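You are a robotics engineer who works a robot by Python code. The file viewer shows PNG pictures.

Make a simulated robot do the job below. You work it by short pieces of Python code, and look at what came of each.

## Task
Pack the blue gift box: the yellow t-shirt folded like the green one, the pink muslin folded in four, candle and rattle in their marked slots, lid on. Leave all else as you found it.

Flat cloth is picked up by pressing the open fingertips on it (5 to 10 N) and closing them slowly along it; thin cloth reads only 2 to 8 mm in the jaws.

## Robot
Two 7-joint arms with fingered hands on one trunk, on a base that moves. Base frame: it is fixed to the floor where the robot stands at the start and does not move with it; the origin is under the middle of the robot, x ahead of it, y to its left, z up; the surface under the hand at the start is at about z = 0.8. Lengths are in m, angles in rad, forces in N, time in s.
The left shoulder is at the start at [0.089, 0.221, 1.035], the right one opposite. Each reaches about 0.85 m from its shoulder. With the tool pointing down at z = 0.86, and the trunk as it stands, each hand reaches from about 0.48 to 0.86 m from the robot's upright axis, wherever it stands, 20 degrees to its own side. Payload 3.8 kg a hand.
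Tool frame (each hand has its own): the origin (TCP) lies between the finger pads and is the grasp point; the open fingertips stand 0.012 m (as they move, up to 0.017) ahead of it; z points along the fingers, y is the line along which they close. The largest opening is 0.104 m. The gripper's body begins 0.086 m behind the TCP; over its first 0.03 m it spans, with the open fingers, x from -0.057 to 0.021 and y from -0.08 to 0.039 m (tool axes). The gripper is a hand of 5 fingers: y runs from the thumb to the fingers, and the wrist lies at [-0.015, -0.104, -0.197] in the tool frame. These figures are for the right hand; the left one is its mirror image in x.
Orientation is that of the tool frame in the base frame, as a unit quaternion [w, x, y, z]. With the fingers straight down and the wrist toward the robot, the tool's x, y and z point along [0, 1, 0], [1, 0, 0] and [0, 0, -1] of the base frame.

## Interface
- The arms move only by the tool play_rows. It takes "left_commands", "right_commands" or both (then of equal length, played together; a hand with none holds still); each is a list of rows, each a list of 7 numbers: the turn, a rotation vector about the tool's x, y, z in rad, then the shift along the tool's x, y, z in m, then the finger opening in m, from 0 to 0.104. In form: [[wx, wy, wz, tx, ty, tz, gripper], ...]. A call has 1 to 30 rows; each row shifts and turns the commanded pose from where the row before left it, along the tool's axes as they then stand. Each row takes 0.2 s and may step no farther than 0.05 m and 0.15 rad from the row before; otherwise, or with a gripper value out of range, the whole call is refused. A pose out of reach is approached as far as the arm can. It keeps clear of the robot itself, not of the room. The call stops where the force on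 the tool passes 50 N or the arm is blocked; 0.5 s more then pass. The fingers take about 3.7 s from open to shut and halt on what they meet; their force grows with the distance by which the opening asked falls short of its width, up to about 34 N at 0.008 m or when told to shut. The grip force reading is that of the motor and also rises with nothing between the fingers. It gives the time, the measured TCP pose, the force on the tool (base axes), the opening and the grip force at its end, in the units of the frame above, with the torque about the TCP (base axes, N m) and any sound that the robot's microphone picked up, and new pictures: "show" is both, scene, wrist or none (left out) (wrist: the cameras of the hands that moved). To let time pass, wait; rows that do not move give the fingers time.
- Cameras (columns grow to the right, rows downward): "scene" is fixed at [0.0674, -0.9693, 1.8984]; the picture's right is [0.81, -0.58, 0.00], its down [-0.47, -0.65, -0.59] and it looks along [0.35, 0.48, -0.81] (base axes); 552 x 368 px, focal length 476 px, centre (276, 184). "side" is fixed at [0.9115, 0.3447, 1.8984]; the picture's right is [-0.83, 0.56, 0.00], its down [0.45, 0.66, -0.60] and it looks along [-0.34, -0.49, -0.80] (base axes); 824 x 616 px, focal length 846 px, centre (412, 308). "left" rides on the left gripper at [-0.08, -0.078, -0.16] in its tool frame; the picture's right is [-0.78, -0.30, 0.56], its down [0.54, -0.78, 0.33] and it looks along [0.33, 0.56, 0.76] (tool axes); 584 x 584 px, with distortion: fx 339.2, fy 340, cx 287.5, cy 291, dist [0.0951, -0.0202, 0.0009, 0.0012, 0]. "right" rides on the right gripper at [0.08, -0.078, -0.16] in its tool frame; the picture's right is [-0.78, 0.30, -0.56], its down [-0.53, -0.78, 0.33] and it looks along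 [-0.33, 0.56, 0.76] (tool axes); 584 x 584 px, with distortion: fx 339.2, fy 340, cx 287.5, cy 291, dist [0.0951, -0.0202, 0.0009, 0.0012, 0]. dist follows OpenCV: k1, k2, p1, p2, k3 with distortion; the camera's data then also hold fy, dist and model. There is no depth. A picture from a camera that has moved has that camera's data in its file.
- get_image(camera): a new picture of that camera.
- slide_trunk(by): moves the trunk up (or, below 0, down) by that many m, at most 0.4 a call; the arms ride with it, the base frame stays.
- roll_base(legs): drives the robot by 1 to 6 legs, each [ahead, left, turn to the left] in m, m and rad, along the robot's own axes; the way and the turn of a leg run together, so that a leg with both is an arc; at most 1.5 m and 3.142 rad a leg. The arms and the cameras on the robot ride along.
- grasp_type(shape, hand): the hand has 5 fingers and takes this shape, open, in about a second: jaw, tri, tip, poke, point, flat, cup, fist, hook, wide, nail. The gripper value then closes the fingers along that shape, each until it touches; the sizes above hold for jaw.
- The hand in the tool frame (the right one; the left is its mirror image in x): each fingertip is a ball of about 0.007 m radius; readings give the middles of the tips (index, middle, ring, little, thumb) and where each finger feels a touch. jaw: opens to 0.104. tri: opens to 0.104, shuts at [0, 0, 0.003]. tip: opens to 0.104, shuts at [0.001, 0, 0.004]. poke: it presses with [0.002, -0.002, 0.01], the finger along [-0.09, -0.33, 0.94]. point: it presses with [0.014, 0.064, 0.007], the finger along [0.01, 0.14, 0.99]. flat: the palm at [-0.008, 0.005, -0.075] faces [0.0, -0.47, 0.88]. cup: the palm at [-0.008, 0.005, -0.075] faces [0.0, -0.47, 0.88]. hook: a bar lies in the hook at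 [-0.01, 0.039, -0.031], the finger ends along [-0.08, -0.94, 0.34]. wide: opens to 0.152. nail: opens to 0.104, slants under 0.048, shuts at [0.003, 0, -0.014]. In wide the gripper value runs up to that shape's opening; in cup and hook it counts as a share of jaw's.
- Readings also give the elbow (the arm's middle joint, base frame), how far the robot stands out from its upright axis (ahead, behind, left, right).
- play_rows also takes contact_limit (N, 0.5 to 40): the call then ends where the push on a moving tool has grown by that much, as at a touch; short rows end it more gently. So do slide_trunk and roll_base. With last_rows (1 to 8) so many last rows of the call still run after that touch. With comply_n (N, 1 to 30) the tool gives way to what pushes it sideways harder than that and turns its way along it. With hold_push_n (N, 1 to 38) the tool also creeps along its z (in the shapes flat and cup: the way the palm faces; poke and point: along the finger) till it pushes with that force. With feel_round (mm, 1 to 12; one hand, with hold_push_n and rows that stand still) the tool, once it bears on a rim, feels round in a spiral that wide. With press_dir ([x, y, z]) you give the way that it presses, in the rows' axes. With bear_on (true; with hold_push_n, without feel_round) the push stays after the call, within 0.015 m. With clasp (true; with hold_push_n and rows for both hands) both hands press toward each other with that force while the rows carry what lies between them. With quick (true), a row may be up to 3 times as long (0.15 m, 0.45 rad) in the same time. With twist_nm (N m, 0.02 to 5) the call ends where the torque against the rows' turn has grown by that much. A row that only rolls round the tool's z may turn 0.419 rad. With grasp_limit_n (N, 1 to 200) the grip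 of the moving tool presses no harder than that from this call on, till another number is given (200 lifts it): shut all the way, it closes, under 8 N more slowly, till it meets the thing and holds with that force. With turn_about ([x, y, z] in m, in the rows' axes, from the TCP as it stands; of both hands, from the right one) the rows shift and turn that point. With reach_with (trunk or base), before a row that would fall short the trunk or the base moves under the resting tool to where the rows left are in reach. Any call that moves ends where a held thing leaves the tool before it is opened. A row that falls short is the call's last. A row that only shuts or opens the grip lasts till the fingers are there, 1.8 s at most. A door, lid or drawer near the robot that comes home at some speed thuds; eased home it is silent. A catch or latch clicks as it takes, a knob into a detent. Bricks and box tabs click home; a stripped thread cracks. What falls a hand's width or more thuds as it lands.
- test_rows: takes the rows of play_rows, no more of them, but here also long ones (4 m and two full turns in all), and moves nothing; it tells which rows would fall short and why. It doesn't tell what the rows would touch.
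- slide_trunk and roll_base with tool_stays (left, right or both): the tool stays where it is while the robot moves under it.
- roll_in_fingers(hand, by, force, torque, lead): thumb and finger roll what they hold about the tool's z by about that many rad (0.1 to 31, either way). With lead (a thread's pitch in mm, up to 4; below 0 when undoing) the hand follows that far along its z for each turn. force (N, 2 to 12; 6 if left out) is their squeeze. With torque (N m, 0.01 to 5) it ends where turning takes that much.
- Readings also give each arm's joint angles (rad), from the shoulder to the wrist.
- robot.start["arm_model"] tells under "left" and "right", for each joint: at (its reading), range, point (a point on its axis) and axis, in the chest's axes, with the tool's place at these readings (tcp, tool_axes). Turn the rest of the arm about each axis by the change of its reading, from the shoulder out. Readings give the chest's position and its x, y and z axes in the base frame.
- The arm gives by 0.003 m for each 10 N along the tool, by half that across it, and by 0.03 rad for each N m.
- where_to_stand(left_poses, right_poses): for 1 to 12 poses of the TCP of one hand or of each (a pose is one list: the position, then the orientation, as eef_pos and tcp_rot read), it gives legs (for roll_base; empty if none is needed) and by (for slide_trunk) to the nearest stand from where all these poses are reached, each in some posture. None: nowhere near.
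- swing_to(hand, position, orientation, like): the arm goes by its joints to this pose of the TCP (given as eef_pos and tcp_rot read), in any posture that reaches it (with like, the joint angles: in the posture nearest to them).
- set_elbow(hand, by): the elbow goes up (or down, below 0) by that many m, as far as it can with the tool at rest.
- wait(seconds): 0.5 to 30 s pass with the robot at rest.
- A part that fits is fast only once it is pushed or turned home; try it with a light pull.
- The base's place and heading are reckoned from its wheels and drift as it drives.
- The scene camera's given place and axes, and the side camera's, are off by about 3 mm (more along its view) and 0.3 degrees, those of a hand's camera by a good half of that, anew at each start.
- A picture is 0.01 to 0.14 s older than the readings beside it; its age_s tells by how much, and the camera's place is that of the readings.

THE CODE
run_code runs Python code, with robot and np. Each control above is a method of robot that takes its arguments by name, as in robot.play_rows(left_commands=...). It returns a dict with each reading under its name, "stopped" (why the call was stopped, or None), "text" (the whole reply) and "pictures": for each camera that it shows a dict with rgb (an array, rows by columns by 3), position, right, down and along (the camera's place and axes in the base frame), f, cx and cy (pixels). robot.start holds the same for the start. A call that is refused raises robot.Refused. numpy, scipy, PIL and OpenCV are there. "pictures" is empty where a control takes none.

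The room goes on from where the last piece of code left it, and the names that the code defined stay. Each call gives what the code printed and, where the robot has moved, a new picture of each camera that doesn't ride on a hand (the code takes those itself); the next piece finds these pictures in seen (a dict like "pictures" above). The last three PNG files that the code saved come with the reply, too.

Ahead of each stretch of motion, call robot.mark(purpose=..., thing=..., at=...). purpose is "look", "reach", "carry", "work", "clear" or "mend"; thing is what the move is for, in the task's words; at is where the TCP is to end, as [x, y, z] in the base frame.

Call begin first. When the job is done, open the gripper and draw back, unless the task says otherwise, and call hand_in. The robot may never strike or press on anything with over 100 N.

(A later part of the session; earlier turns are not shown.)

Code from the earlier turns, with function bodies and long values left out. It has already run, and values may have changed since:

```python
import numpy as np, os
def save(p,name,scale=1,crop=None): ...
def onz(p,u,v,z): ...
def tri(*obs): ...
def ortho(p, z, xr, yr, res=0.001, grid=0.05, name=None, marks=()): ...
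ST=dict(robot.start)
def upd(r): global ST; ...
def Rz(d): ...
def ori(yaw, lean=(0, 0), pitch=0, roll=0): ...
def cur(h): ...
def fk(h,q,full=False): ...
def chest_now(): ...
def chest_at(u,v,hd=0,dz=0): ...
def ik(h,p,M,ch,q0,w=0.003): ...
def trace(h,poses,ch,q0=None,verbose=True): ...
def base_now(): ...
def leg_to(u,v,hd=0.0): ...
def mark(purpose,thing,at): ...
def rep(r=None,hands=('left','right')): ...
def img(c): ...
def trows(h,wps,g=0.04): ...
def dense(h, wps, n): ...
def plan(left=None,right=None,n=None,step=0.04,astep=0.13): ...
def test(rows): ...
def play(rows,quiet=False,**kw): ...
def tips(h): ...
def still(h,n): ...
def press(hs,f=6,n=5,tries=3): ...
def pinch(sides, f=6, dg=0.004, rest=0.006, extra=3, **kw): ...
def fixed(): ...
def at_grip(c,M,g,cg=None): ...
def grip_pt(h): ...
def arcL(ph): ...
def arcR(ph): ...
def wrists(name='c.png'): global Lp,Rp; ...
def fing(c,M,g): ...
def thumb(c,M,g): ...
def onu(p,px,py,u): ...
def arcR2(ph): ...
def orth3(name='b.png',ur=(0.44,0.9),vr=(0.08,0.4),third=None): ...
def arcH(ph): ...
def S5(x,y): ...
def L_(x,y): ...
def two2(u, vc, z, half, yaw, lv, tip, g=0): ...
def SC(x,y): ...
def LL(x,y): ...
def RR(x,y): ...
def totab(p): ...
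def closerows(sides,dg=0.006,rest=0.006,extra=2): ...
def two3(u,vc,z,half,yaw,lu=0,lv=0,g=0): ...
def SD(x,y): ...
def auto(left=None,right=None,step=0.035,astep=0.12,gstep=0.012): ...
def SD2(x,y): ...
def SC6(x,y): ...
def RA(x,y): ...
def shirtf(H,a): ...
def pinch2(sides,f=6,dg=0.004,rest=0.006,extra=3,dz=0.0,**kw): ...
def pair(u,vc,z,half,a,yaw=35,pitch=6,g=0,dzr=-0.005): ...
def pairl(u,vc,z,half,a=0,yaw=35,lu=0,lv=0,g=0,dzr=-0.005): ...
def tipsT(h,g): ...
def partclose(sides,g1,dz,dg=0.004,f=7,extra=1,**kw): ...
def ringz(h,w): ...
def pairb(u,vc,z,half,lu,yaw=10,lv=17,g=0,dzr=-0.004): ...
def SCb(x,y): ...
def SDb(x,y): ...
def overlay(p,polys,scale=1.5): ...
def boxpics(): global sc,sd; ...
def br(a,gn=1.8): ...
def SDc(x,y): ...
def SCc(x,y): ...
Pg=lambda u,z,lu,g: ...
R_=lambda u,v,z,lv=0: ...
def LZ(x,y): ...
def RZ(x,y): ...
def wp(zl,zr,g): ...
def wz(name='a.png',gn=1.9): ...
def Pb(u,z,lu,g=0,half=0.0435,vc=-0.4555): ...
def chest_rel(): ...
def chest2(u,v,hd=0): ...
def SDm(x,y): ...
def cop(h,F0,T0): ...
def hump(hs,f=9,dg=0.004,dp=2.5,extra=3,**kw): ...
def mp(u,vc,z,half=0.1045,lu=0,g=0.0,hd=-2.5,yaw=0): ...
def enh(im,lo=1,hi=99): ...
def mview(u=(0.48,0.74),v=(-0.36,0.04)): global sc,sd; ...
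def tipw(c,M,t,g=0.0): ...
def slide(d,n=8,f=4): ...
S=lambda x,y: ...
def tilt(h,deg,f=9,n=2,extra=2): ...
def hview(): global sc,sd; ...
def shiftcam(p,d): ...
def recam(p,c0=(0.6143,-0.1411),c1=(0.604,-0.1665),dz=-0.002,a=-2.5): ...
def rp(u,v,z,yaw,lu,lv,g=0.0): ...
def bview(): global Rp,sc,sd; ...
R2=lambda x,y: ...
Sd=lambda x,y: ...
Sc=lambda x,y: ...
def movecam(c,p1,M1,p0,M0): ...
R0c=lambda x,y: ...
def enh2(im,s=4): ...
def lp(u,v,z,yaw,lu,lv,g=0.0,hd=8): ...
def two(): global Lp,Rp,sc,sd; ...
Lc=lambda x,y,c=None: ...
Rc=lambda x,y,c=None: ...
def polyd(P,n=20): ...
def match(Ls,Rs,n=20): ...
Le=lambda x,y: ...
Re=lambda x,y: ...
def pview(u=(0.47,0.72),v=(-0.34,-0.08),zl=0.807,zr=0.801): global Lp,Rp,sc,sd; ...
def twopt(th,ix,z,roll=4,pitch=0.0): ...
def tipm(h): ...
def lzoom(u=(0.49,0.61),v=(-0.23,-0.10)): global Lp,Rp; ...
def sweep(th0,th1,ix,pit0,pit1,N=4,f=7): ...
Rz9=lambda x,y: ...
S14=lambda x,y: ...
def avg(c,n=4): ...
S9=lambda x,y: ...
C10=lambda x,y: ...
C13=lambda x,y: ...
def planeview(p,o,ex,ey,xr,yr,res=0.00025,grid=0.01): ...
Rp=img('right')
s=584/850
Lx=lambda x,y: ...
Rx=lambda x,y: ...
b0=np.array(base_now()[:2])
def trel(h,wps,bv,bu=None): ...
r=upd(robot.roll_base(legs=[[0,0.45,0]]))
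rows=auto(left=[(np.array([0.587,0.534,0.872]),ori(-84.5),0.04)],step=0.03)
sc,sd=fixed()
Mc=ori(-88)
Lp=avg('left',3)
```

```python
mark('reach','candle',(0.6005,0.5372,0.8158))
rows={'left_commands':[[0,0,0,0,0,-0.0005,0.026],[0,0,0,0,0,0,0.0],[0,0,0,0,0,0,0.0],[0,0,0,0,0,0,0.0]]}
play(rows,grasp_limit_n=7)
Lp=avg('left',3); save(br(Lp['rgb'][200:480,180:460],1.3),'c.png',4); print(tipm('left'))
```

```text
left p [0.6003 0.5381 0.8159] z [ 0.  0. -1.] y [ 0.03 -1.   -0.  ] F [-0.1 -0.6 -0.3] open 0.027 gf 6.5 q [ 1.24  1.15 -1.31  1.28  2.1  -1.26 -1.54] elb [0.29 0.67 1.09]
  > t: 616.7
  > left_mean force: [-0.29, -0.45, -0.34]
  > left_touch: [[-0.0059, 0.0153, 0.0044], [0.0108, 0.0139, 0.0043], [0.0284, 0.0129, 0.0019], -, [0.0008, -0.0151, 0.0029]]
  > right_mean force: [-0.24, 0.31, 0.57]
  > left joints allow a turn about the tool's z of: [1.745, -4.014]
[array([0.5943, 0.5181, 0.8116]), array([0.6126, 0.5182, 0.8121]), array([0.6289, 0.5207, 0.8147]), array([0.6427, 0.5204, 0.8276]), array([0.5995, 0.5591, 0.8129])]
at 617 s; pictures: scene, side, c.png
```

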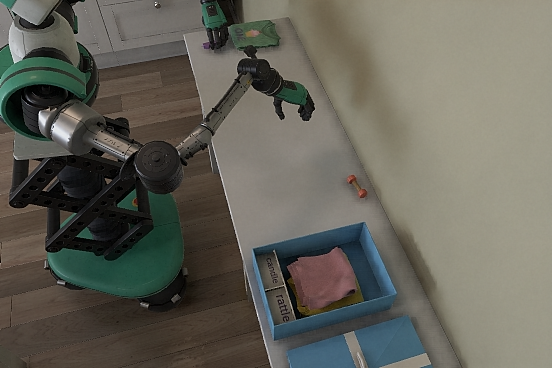

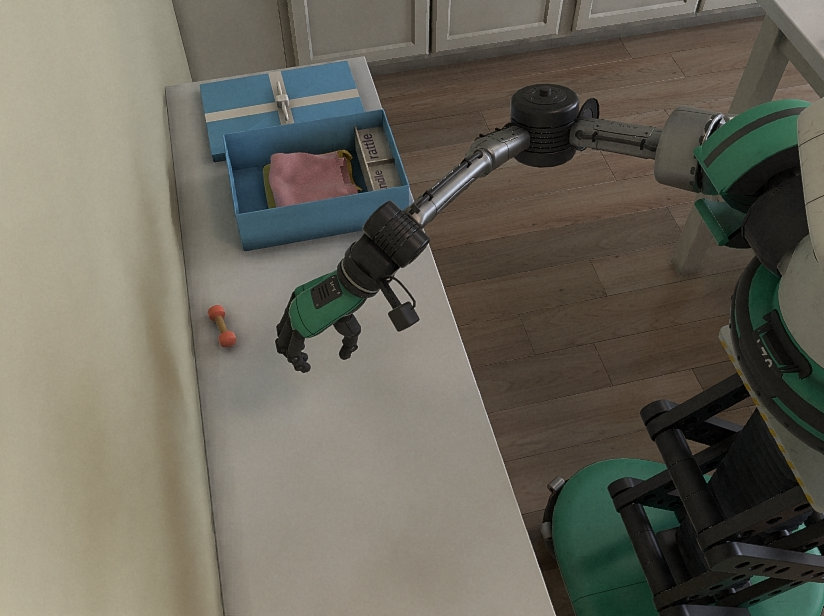

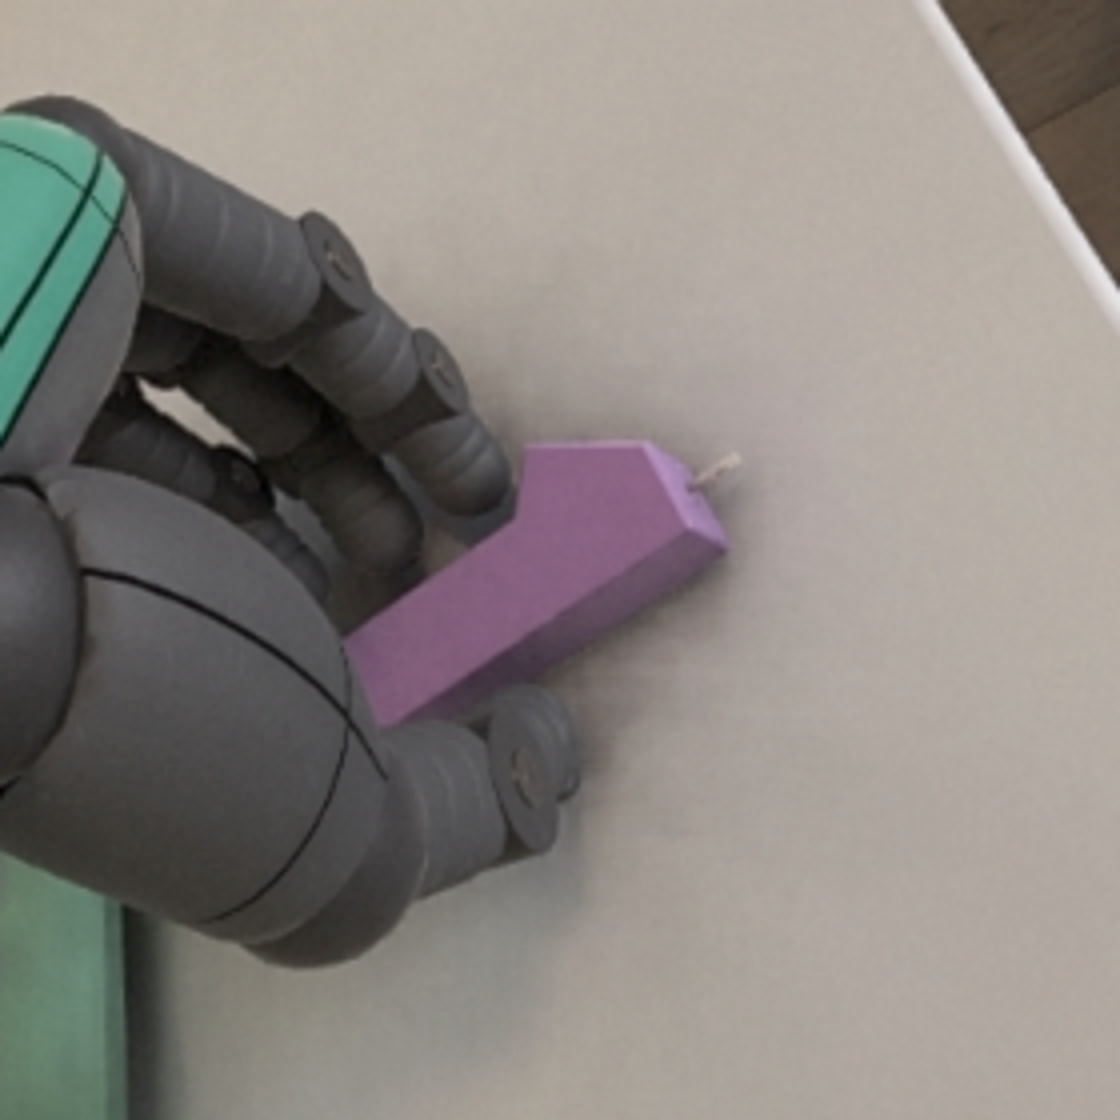

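```python
Lgrip=Lp; pg,Mg=cur('left')
mark('carry','candle',(0.515,-0.41,0.94))
play(auto(left=[(np.array([0.600,0.538,0.845]),Mc,0.0)],step=0.01),quiet=True)
print(ST['left_opening'] if 'left_opening' in ST else [k for k in ST if 'left' in k])
u0,v0,h0=base_now(); B1=np.array([0.06,-0.40,0]); H1=-2.7
def viaBase(p,M):  # pose wanted after the drive -> pose now
    R=Rz(np.degrees(h0)-H1); return R@(np.array(p)-B1)+[u0,v0,0], R@M
pL,ML=viaBase([0.518,-0.40,0.945],Rz(-2.7)@ori(0,lean=(22,-8)))
pR,MR=viaBase([0.645,-0.745,0.975],Rz(-2.7)@ori(0))
pr0,Mr0=cur('right')
rows=auto(left=[(np.array([0.59,0.50,0.90]),ori(-70,lean=(4,0)),0.0),(pL,ML,0.0)],right=[(0.75*pr0+0.25*pR,Mr0,0.04),(pR,MR,0.04)],step=0.03,astep=0.11)
if test(rows): play(rows)
Lp=img('left'); save(br(Lp['rgb'],1.2),'c.png',1.5)
```

```text
0.0273
rows 14 | every row is in reach
left p [0.5386 0.1991 0.9457] z [-0.37  0.16 -0.92] y [ 0.93 -0.04 -0.38] F [-0.6 -0.4 -0.7] open 0.027 gf 7.6 q [ 1.66  0.43 -1.47  1.76  1.26 -1.72  1.24] elb [0.43 0.5  1.14]
right p [ 0.6593 -0.1475  0.9757] z [ 0.  0. -1.] y [ 1.   -0.07  0.  ] F [-0.3  0.2  0.5] open 0.0391 gf 0.0 q [ 1.37  1.1  -1.07  1.68  1.1  -1.22  0.56] elb [ 0.25 -0.27  1.11]
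  > t: 621.1
  > left_touch: [[-0.0057, 0.0146, 0.0045], [0.0113, 0.0139, 0.0034], [0.0274, 0.0134, -0.0006], -, [0.0007, -0.0147, 0.0027]]
  > left joints allow a turn about the tool's z of: [2.443, -1.745]
  > right joints allow a turn about the tool's z of: [2.269, -1.745]
at 621 s; pictures: scene, side, c.png
```

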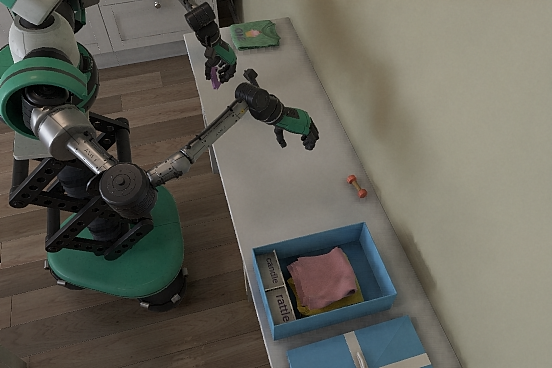

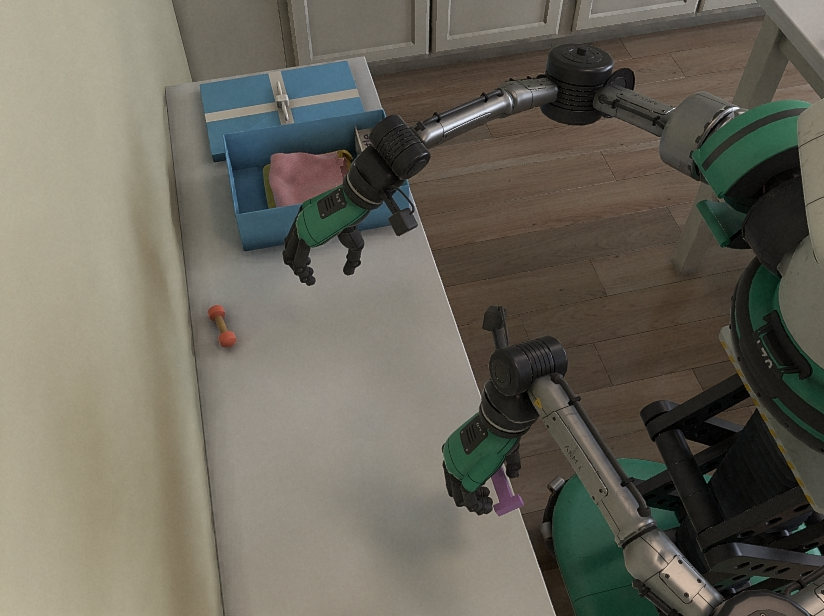

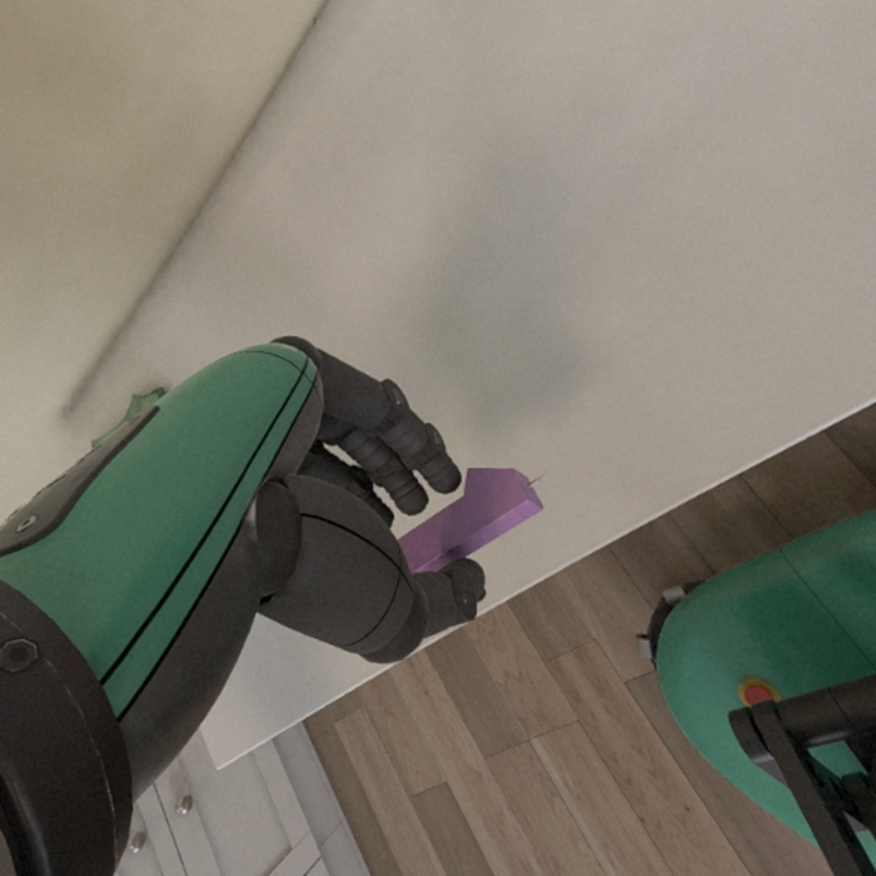

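```python
mark('carry','candle',(0.518,-0.40,0.945))
r=upd(robot.roll_base(legs=[leg_to(0.06,-0.40,np.radians(-2.7))])); print(r['stopped'],base_now()); rep(r,['left','right'])
Lp=avg('left',3); Rp=avg('right',3); sc,sd=fixed()
save(br(Lp['rgb'],1.3),'c.png',2); save(br(Rp['rgb'],1.3),'b.png',2)
save(br(sd['rgb'][60:260,290:490],1.4),'a.png',5)
```

```text
None (np.float64(0.06331862300173022), np.float64(-0.398831044404977), np.float64(-0.061188820349139694))
left p [ 0.5197 -0.4113  0.9453] z [-0.37  0.16 -0.92] y [ 0.93 -0.04 -0.38] F [-0.6 -0.7 -0.7] open 0.027 gf 6.5 q [ 1.66  0.43 -1.47  1.76  1.25 -1.72  1.24] elb [ 0.41 -0.11  1.14]
right p [ 0.6405 -0.7582  0.9748] z [ 0.  0. -1.] y [ 1.   -0.07  0.  ] F [-0.4  0.2  0.8] open 0.0391 gf 0.0 q [ 1.37  1.1  -1.07  1.68  1.1  -1.21  0.56] elb [ 0.23 -0.88  1.11]
at 625 s; pictures: scene, side, c.png, b.png, a.png
```

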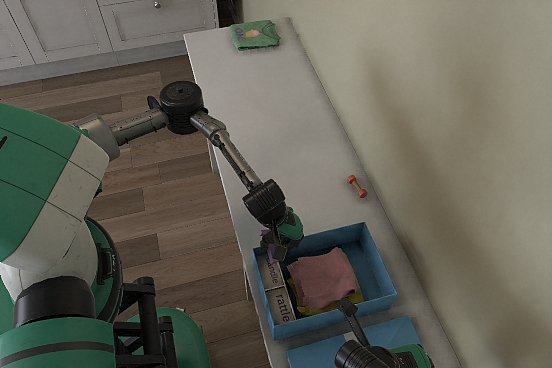

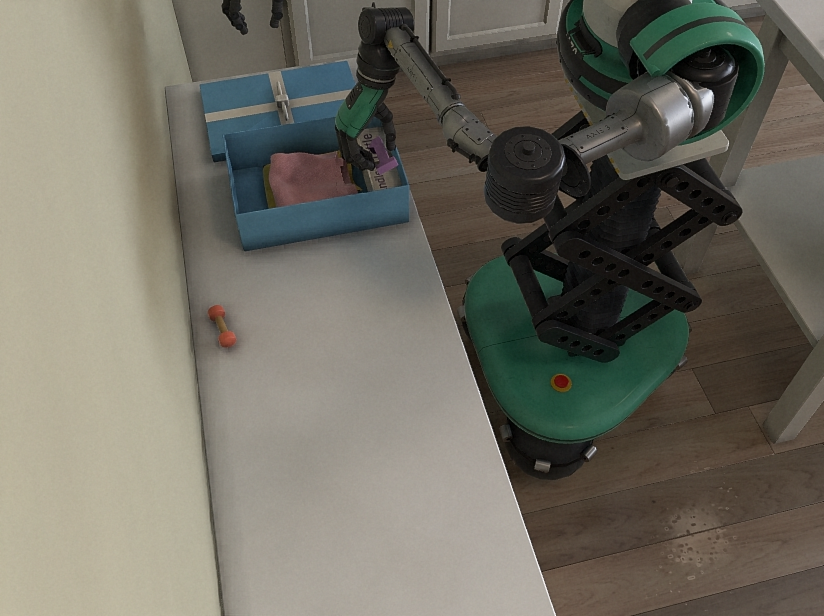

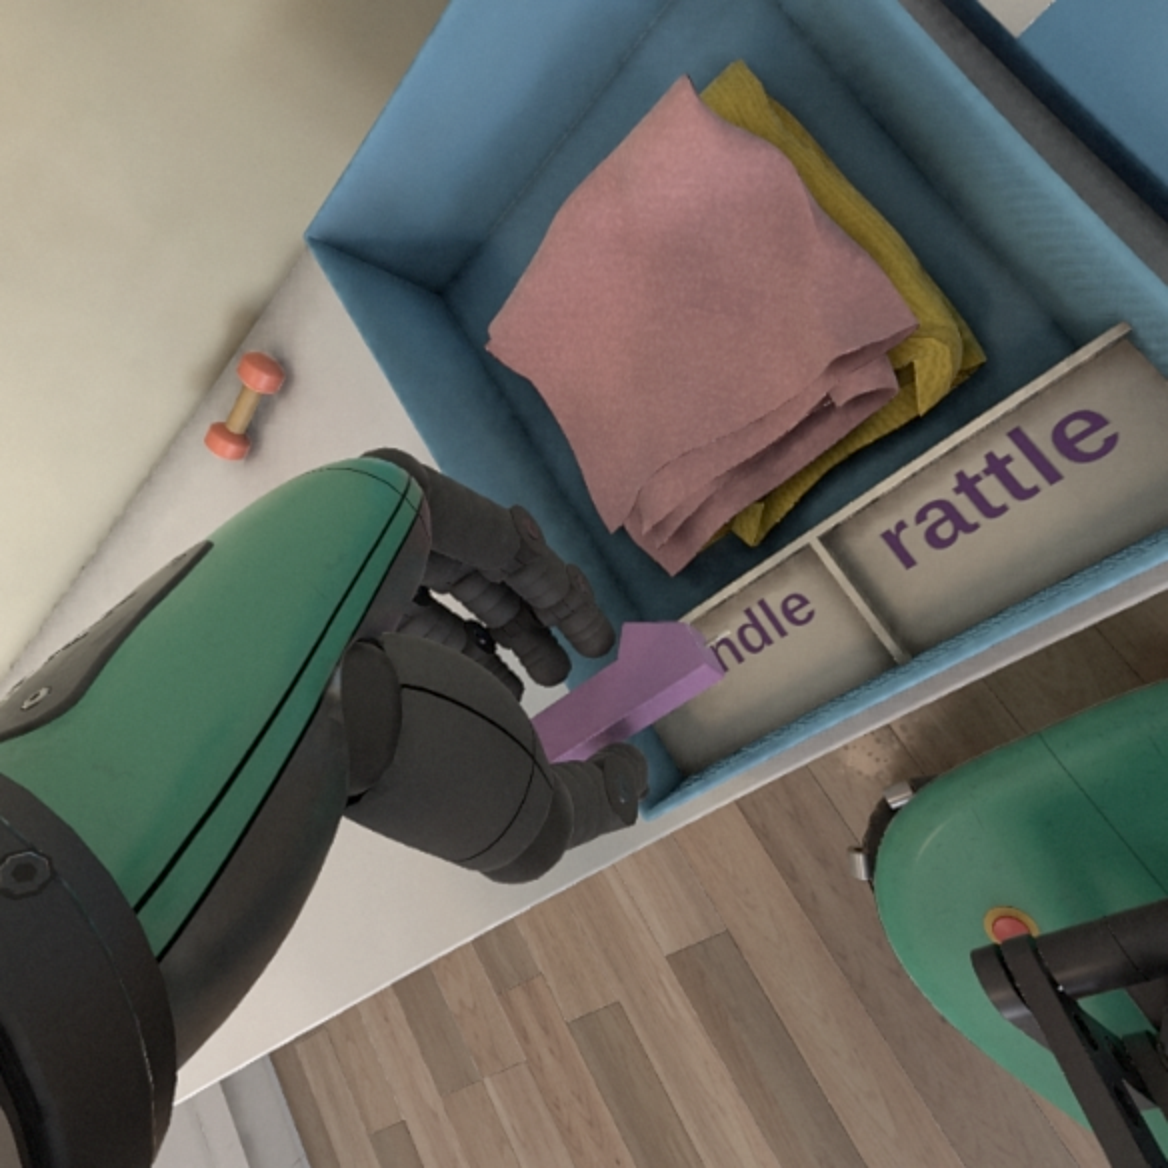

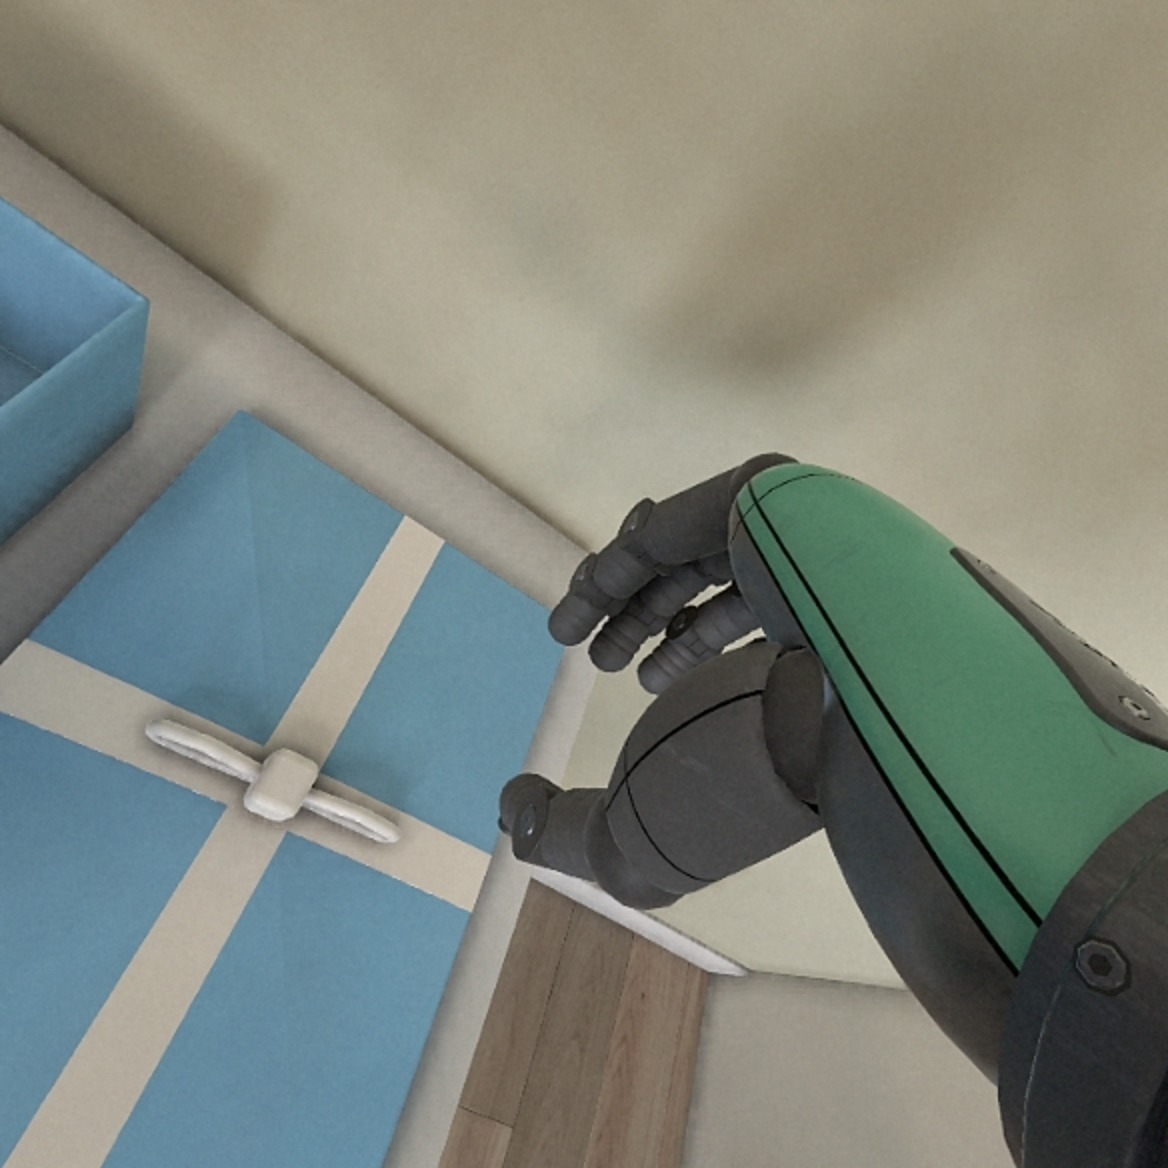

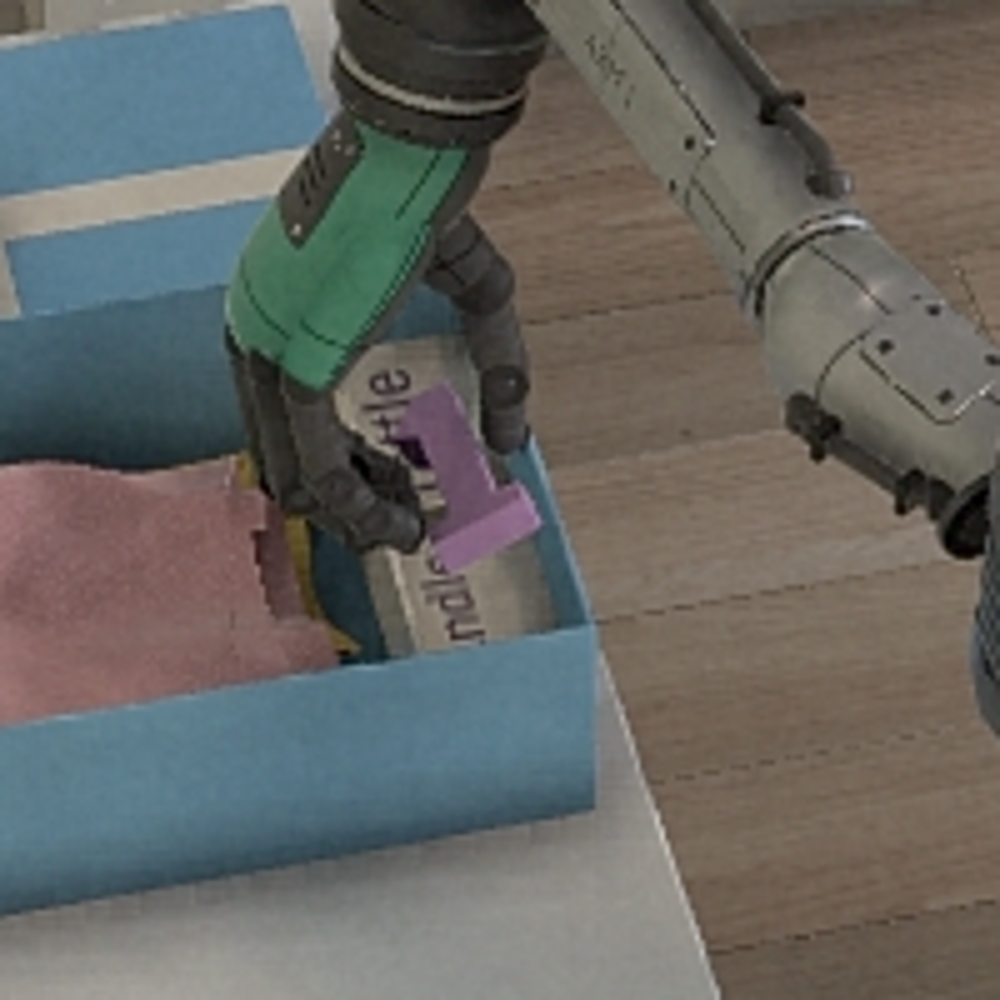

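```python
L2=lambda x,y:(x/2-0.25,y/2-0.25)
L0=Lp
for nm,q,zs in [('NL rim',(648,815),(0.885,0.893)),('FL rim',(305,237),(0.885,0.893)),('near rim R',(1168,555),(0.885,0.893)),('near rim M',(900,692),(0.885,0.893)),('floor NL',(688,778),(0.847,0.855)),('floor near R',(1168,527),(0.847,0.855)),('div near top',(903,660),(0.858,0.866)),('div far top',(815,540),(0.858,0.866)),('part right top',(1127,328),(0.858,0.866)),('part left top',(685,618),(0.858,0.866)),('floor FL inner',(442,291),(0.80,0.807)),('table edge',(1168,585),(0.80,0.804)),('table edge2',(740,798),(0.80,0.804)),('table edge3',(175,1105),(0.80,0.804))]:
    print(nm,[onz(Lp,*L2(*q),z) for z in zs])
print(Lp['position'])
save(np.hstack([br(ortho(Lp,0.893,(0.46,0.60),(-0.58,-0.34),0.0003,0.01),1.3)]),'a.png',1.3)
save(np.hstack([br(ortho(Lp,0.855,(0.46,0.60),(-0.58,-0.34),0.0003,0.01),1.3)]),'b.png',1.3)
```

```text
NL rim [array([ 0.4844, -0.3696,  0.885 ]), array([ 0.4849, -0.3747,  0.893 ])]
FL rim [array([ 0.7796, -0.3881,  0.885 ]), array([ 0.7695, -0.3926,  0.893 ])]
near rim R [array([ 0.4707, -0.5369,  0.885 ]), array([ 0.4717, -0.5361,  0.893 ])]
near rim M [array([ 0.4749, -0.4674,  0.885 ]), array([ 0.4757, -0.4691,  0.893 ])]
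floor NL [array([ 0.4853, -0.3715,  0.847 ]), array([ 0.4857, -0.3758,  0.855 ])]
floor near R [array([ 0.4723, -0.5458,  0.847 ]), array([ 0.4731, -0.5448,  0.855 ])]
div near top [array([ 0.4799, -0.4694,  0.858 ]), array([ 0.4805, -0.4708,  0.866 ])]
div far top [array([ 0.5285, -0.4732,  0.858 ]), array([ 0.5275, -0.4745,  0.866 ])]
part right top [array([ 0.5227, -0.5707,  0.858 ]), array([ 0.5219, -0.5689,  0.866 ])]
part left top [array([ 0.5356, -0.4169,  0.858 ]), array([ 0.5344, -0.42  ,  0.866 ])]
floor FL inner [array([ 0.7761, -0.3942,  0.8   ]), array([ 0.7698, -0.3969,  0.807 ])]
table edge [array([ 0.4521, -0.5399,  0.8   ]), array([ 0.4527, -0.5396,  0.804 ])]
table edge2 [array([ 0.4632, -0.3629,  0.8   ]), array([ 0.4636, -0.3649,  0.804 ])]
table edge3 [array([0.5033, 0.205 , 0.8   ]), array([0.5033, 0.1957, 0.804 ])]
[ 0.4985 -0.5128  1.1097]
at 625 s; pictures: a.png, b.png
```

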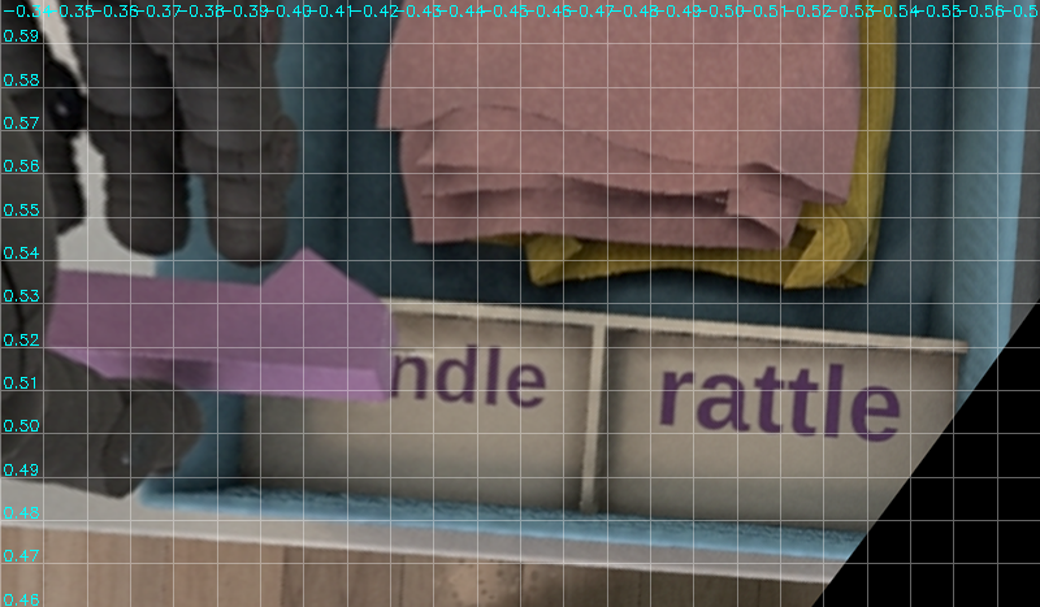

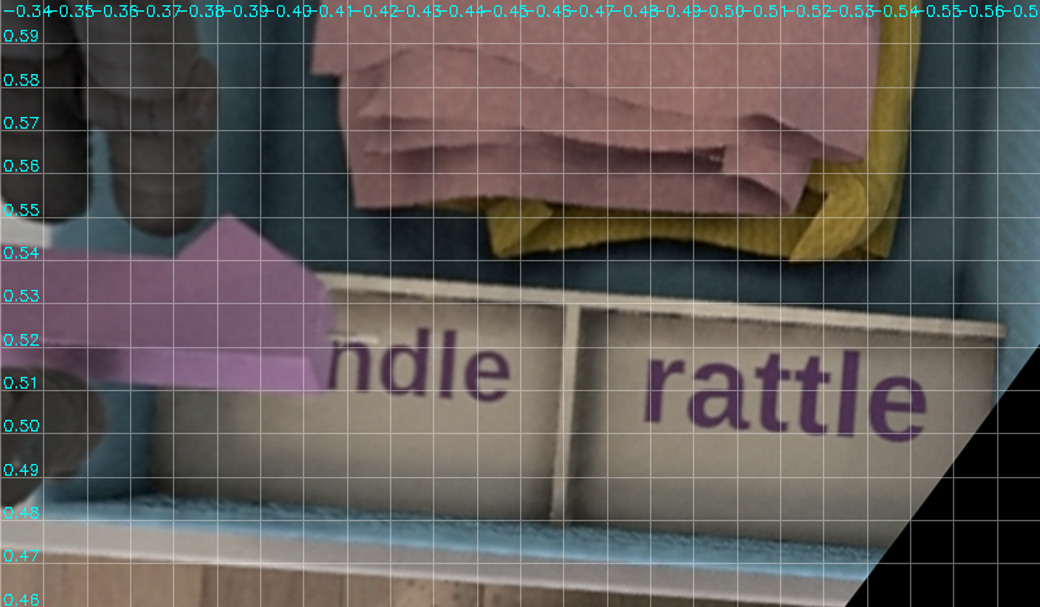

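```python
Ms=Rz(-3.3)@ori(0,lean=(27,-9))
mark('carry','candle',(0.511,-0.428,0.888))
rows=auto(left=[(np.array([0.513,-0.426,0.925]),Ms,0.0),(np.array([0.5115,-0.428,0.902]),Ms,0.0)],step=0.012,astep=0.05)
if test(rows): play(rows)
Lp=avg('left',3); sc,sd=fixed(); print(tipm('left'))
save(br(Lp['rgb'][180:500,180:500],1.3),'c.png',3.6)
save(br(sd['rgb'][100:220,320:440],1.5),'a.png',8); save(br(sc['rgb'][220:330,235:345],1.9),'b.png',8)
```

```text
rows 5 | every row is in reach
left p [ 0.5116 -0.4273  0.9022] z [-0.44  0.18 -0.88] y [ 0.89 -0.02 -0.45] F [-0.3 -0.3 -0.7] open 0.027 gf 7.1 q [ 1.59  0.35 -1.5   1.66  1.25 -1.7   1.24] elb [ 0.41 -0.13  1.12]
  > t: 627.1
  > left_touch: [[-0.007, 0.0142, 0.0039], [0.0108, 0.015, 0.0046], [0.0273, 0.0145, 0.0002], -, [0.001, -0.0154, 0.0033]]
  > left joints allow a turn about the tool's z of: [2.443, -1.571]
[array([ 0.5278, -0.4331,  0.888 ]), array([ 0.5292, -0.4156,  0.8915]), array([ 0.5316, -0.4   ,  0.8977]), array([ 0.5365, -0.3875,  0.9114]), array([ 0.4925, -0.4258,  0.9084])]
at 627 s; pictures: scene, side, c.png, a.png, b.png
```

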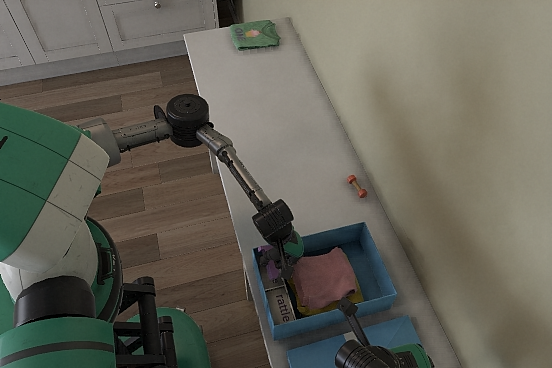

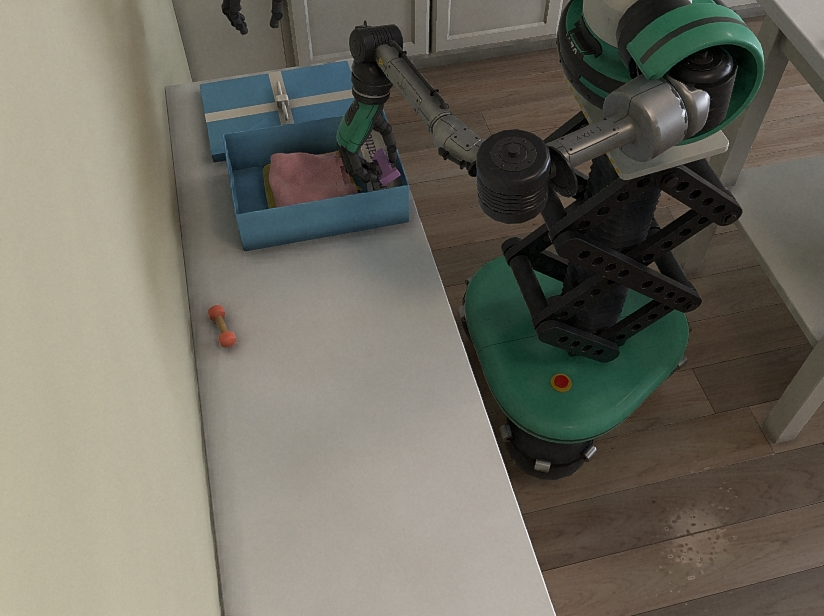

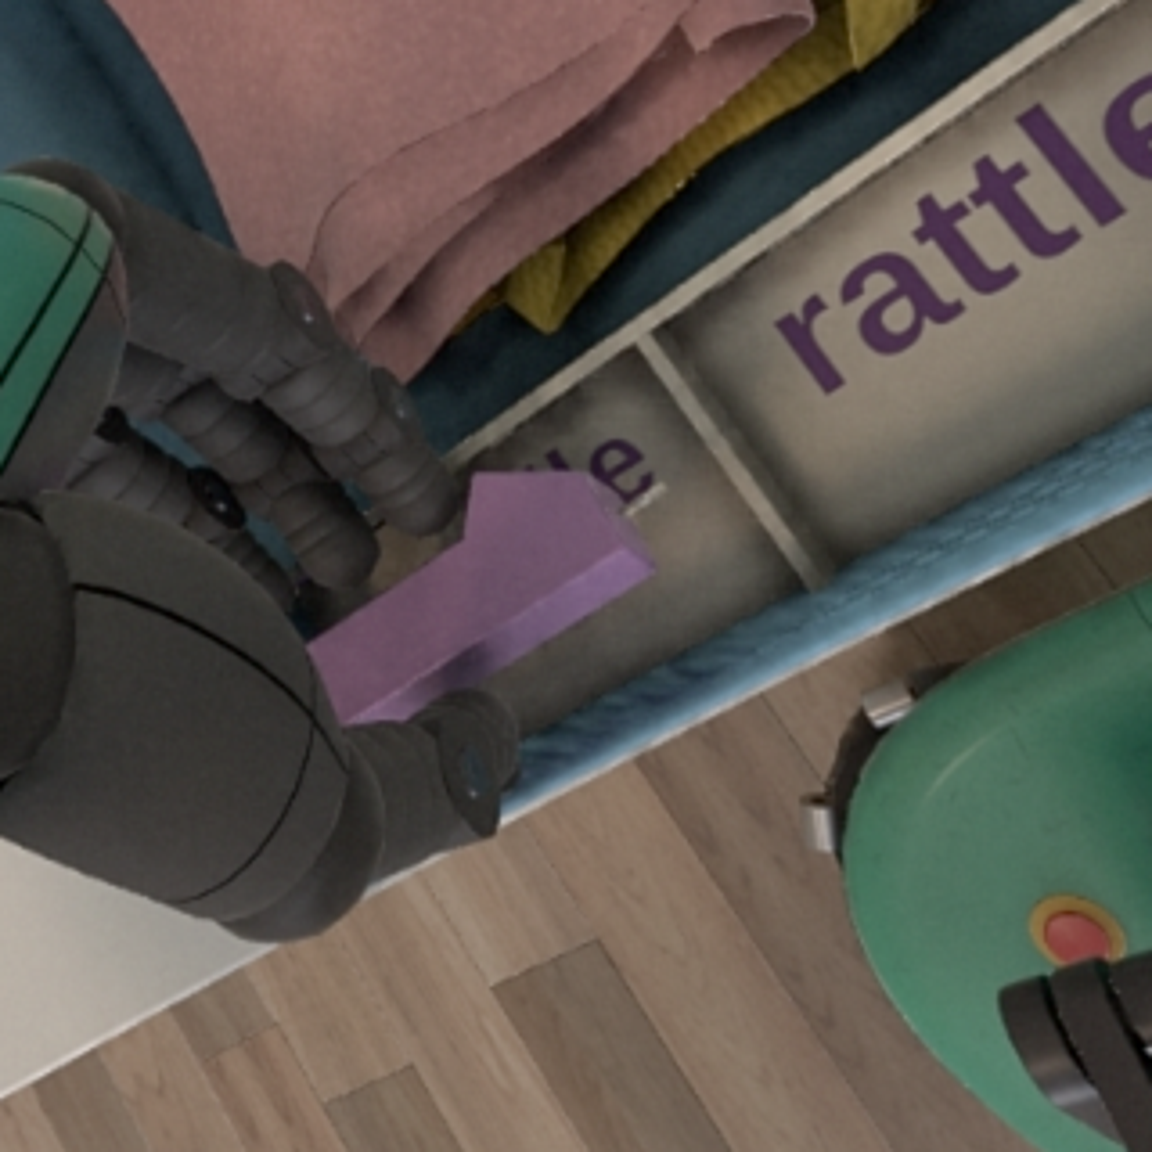

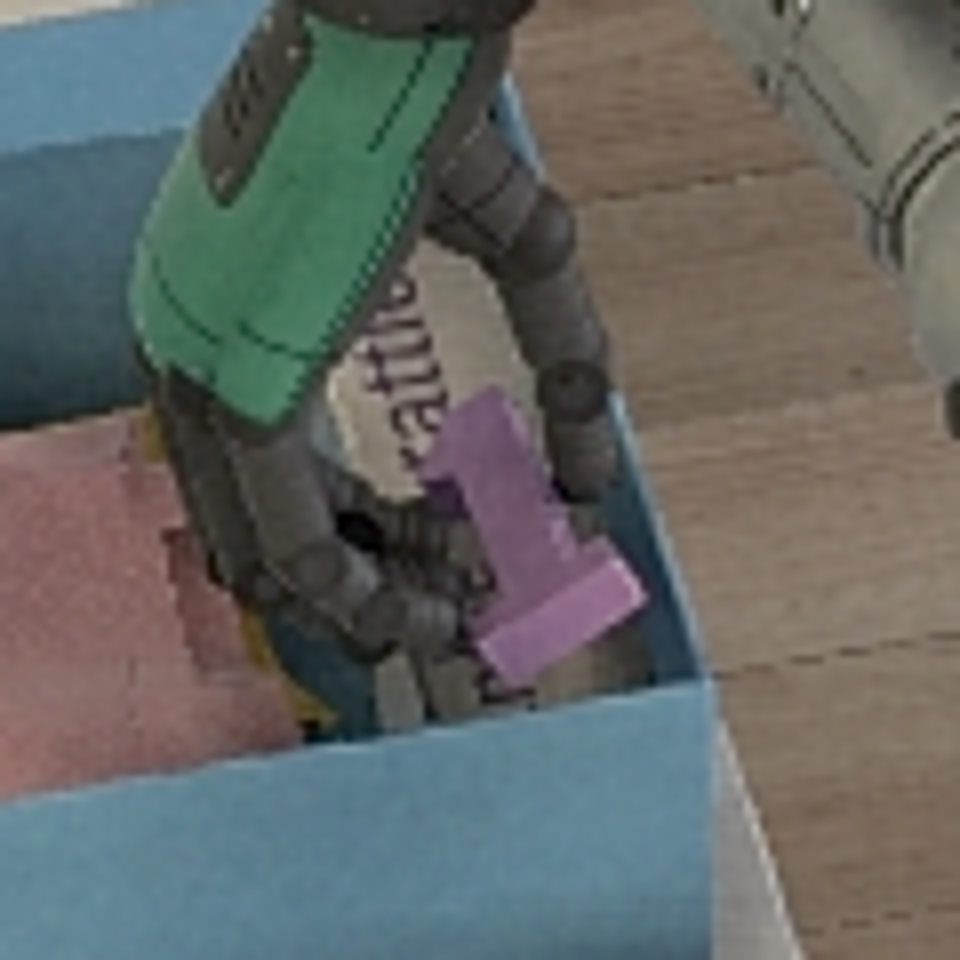

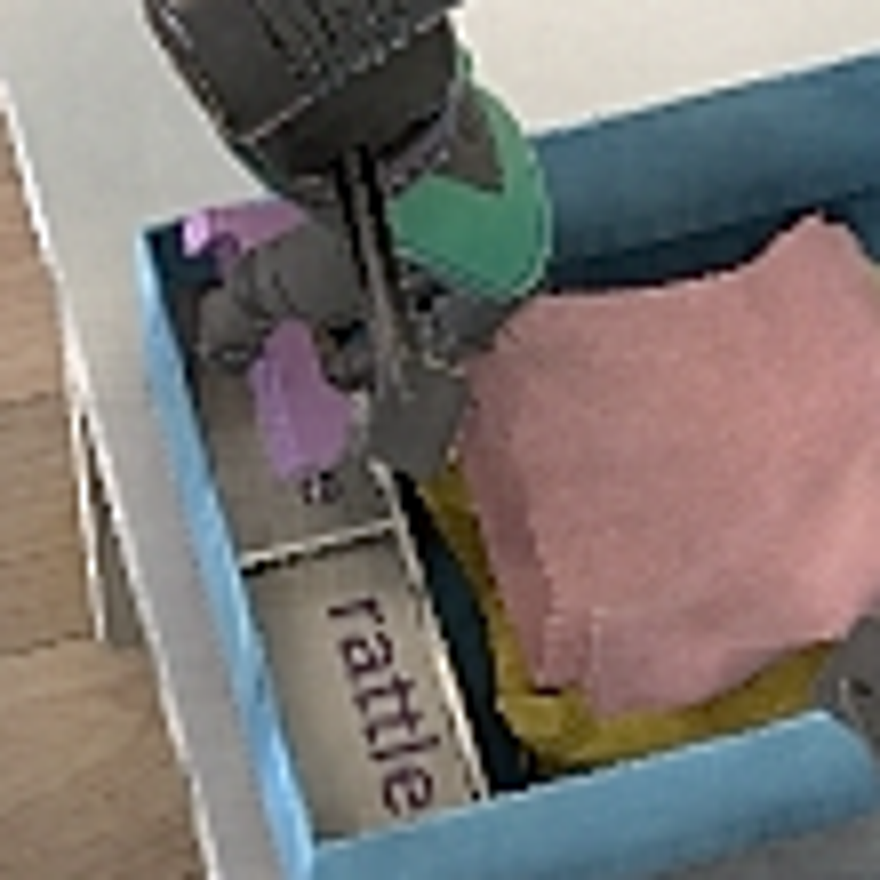

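```python
S8=lambda x,y:(320+x/8-0.5,100+y/8-0.5); C8=lambda x,y:(235+x/8-0.5,220+y/8-0.5)
print('foot near upper',tri((sd,*S8(615,560)),(sc,*C8(192,213))),'top near upper',tri((sd,*S8(500,385)),(sc,*C8(290,458))),'NL',tri((sd,*S8(710,680)),(sc,*C8(140,230))))
play(auto(left=[(np.array([0.5112,-0.4278,0.886]),Ms,0.0)],step=0.003),contact_limit=2)
Lp=avg('left',3); sc,sd=fixed(); print(tipm('left'))
save(br(Lp['rgb'][180:500,180:500],1.3),'c.png',3.6)
save(br(sd['rgb'][100:220,320:440],1.5),'a.png',8)
```

```text
foot near upper (array([ 0.5089, -0.3542,  0.9168]), [0.0051, 0.0051]) top near upper (array([ 0.5173, -0.429 ,  0.9   ]), [0.0044, 0.0044]) NL (array([ 0.4938, -0.3413,  0.891 ]), [0.0034, 0.0034])
left p [ 0.5111 -0.428   0.8863] z [-0.44  0.18 -0.88] y [ 0.89 -0.01 -0.45] F [-0.4 -0.8 -1. ] open 0.027 gf 7.0 q [ 1.57  0.34 -1.52  1.65  1.22 -1.68  1.25] elb [ 0.41 -0.13  1.11]
  > t: 628.7
  > left_touch: [[-0.0064, 0.015, 0.0038], [0.0114, 0.0155, 0.0049], [0.0273, 0.0136, -0.0005], -, [0.0007, -0.0149, 0.0037]]
  > left joints allow a turn about the tool's z of: [2.443, -1.571]
[array([ 0.5274, -0.4336,  0.8721]), array([ 0.5286, -0.4161,  0.8757]), array([ 0.5309, -0.4005,  0.882 ]), array([ 0.5357, -0.3881,  0.8959]), array([ 0.4919, -0.4267,  0.8924])]
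at 629 s; pictures: scene, side, c.png, a.png
```

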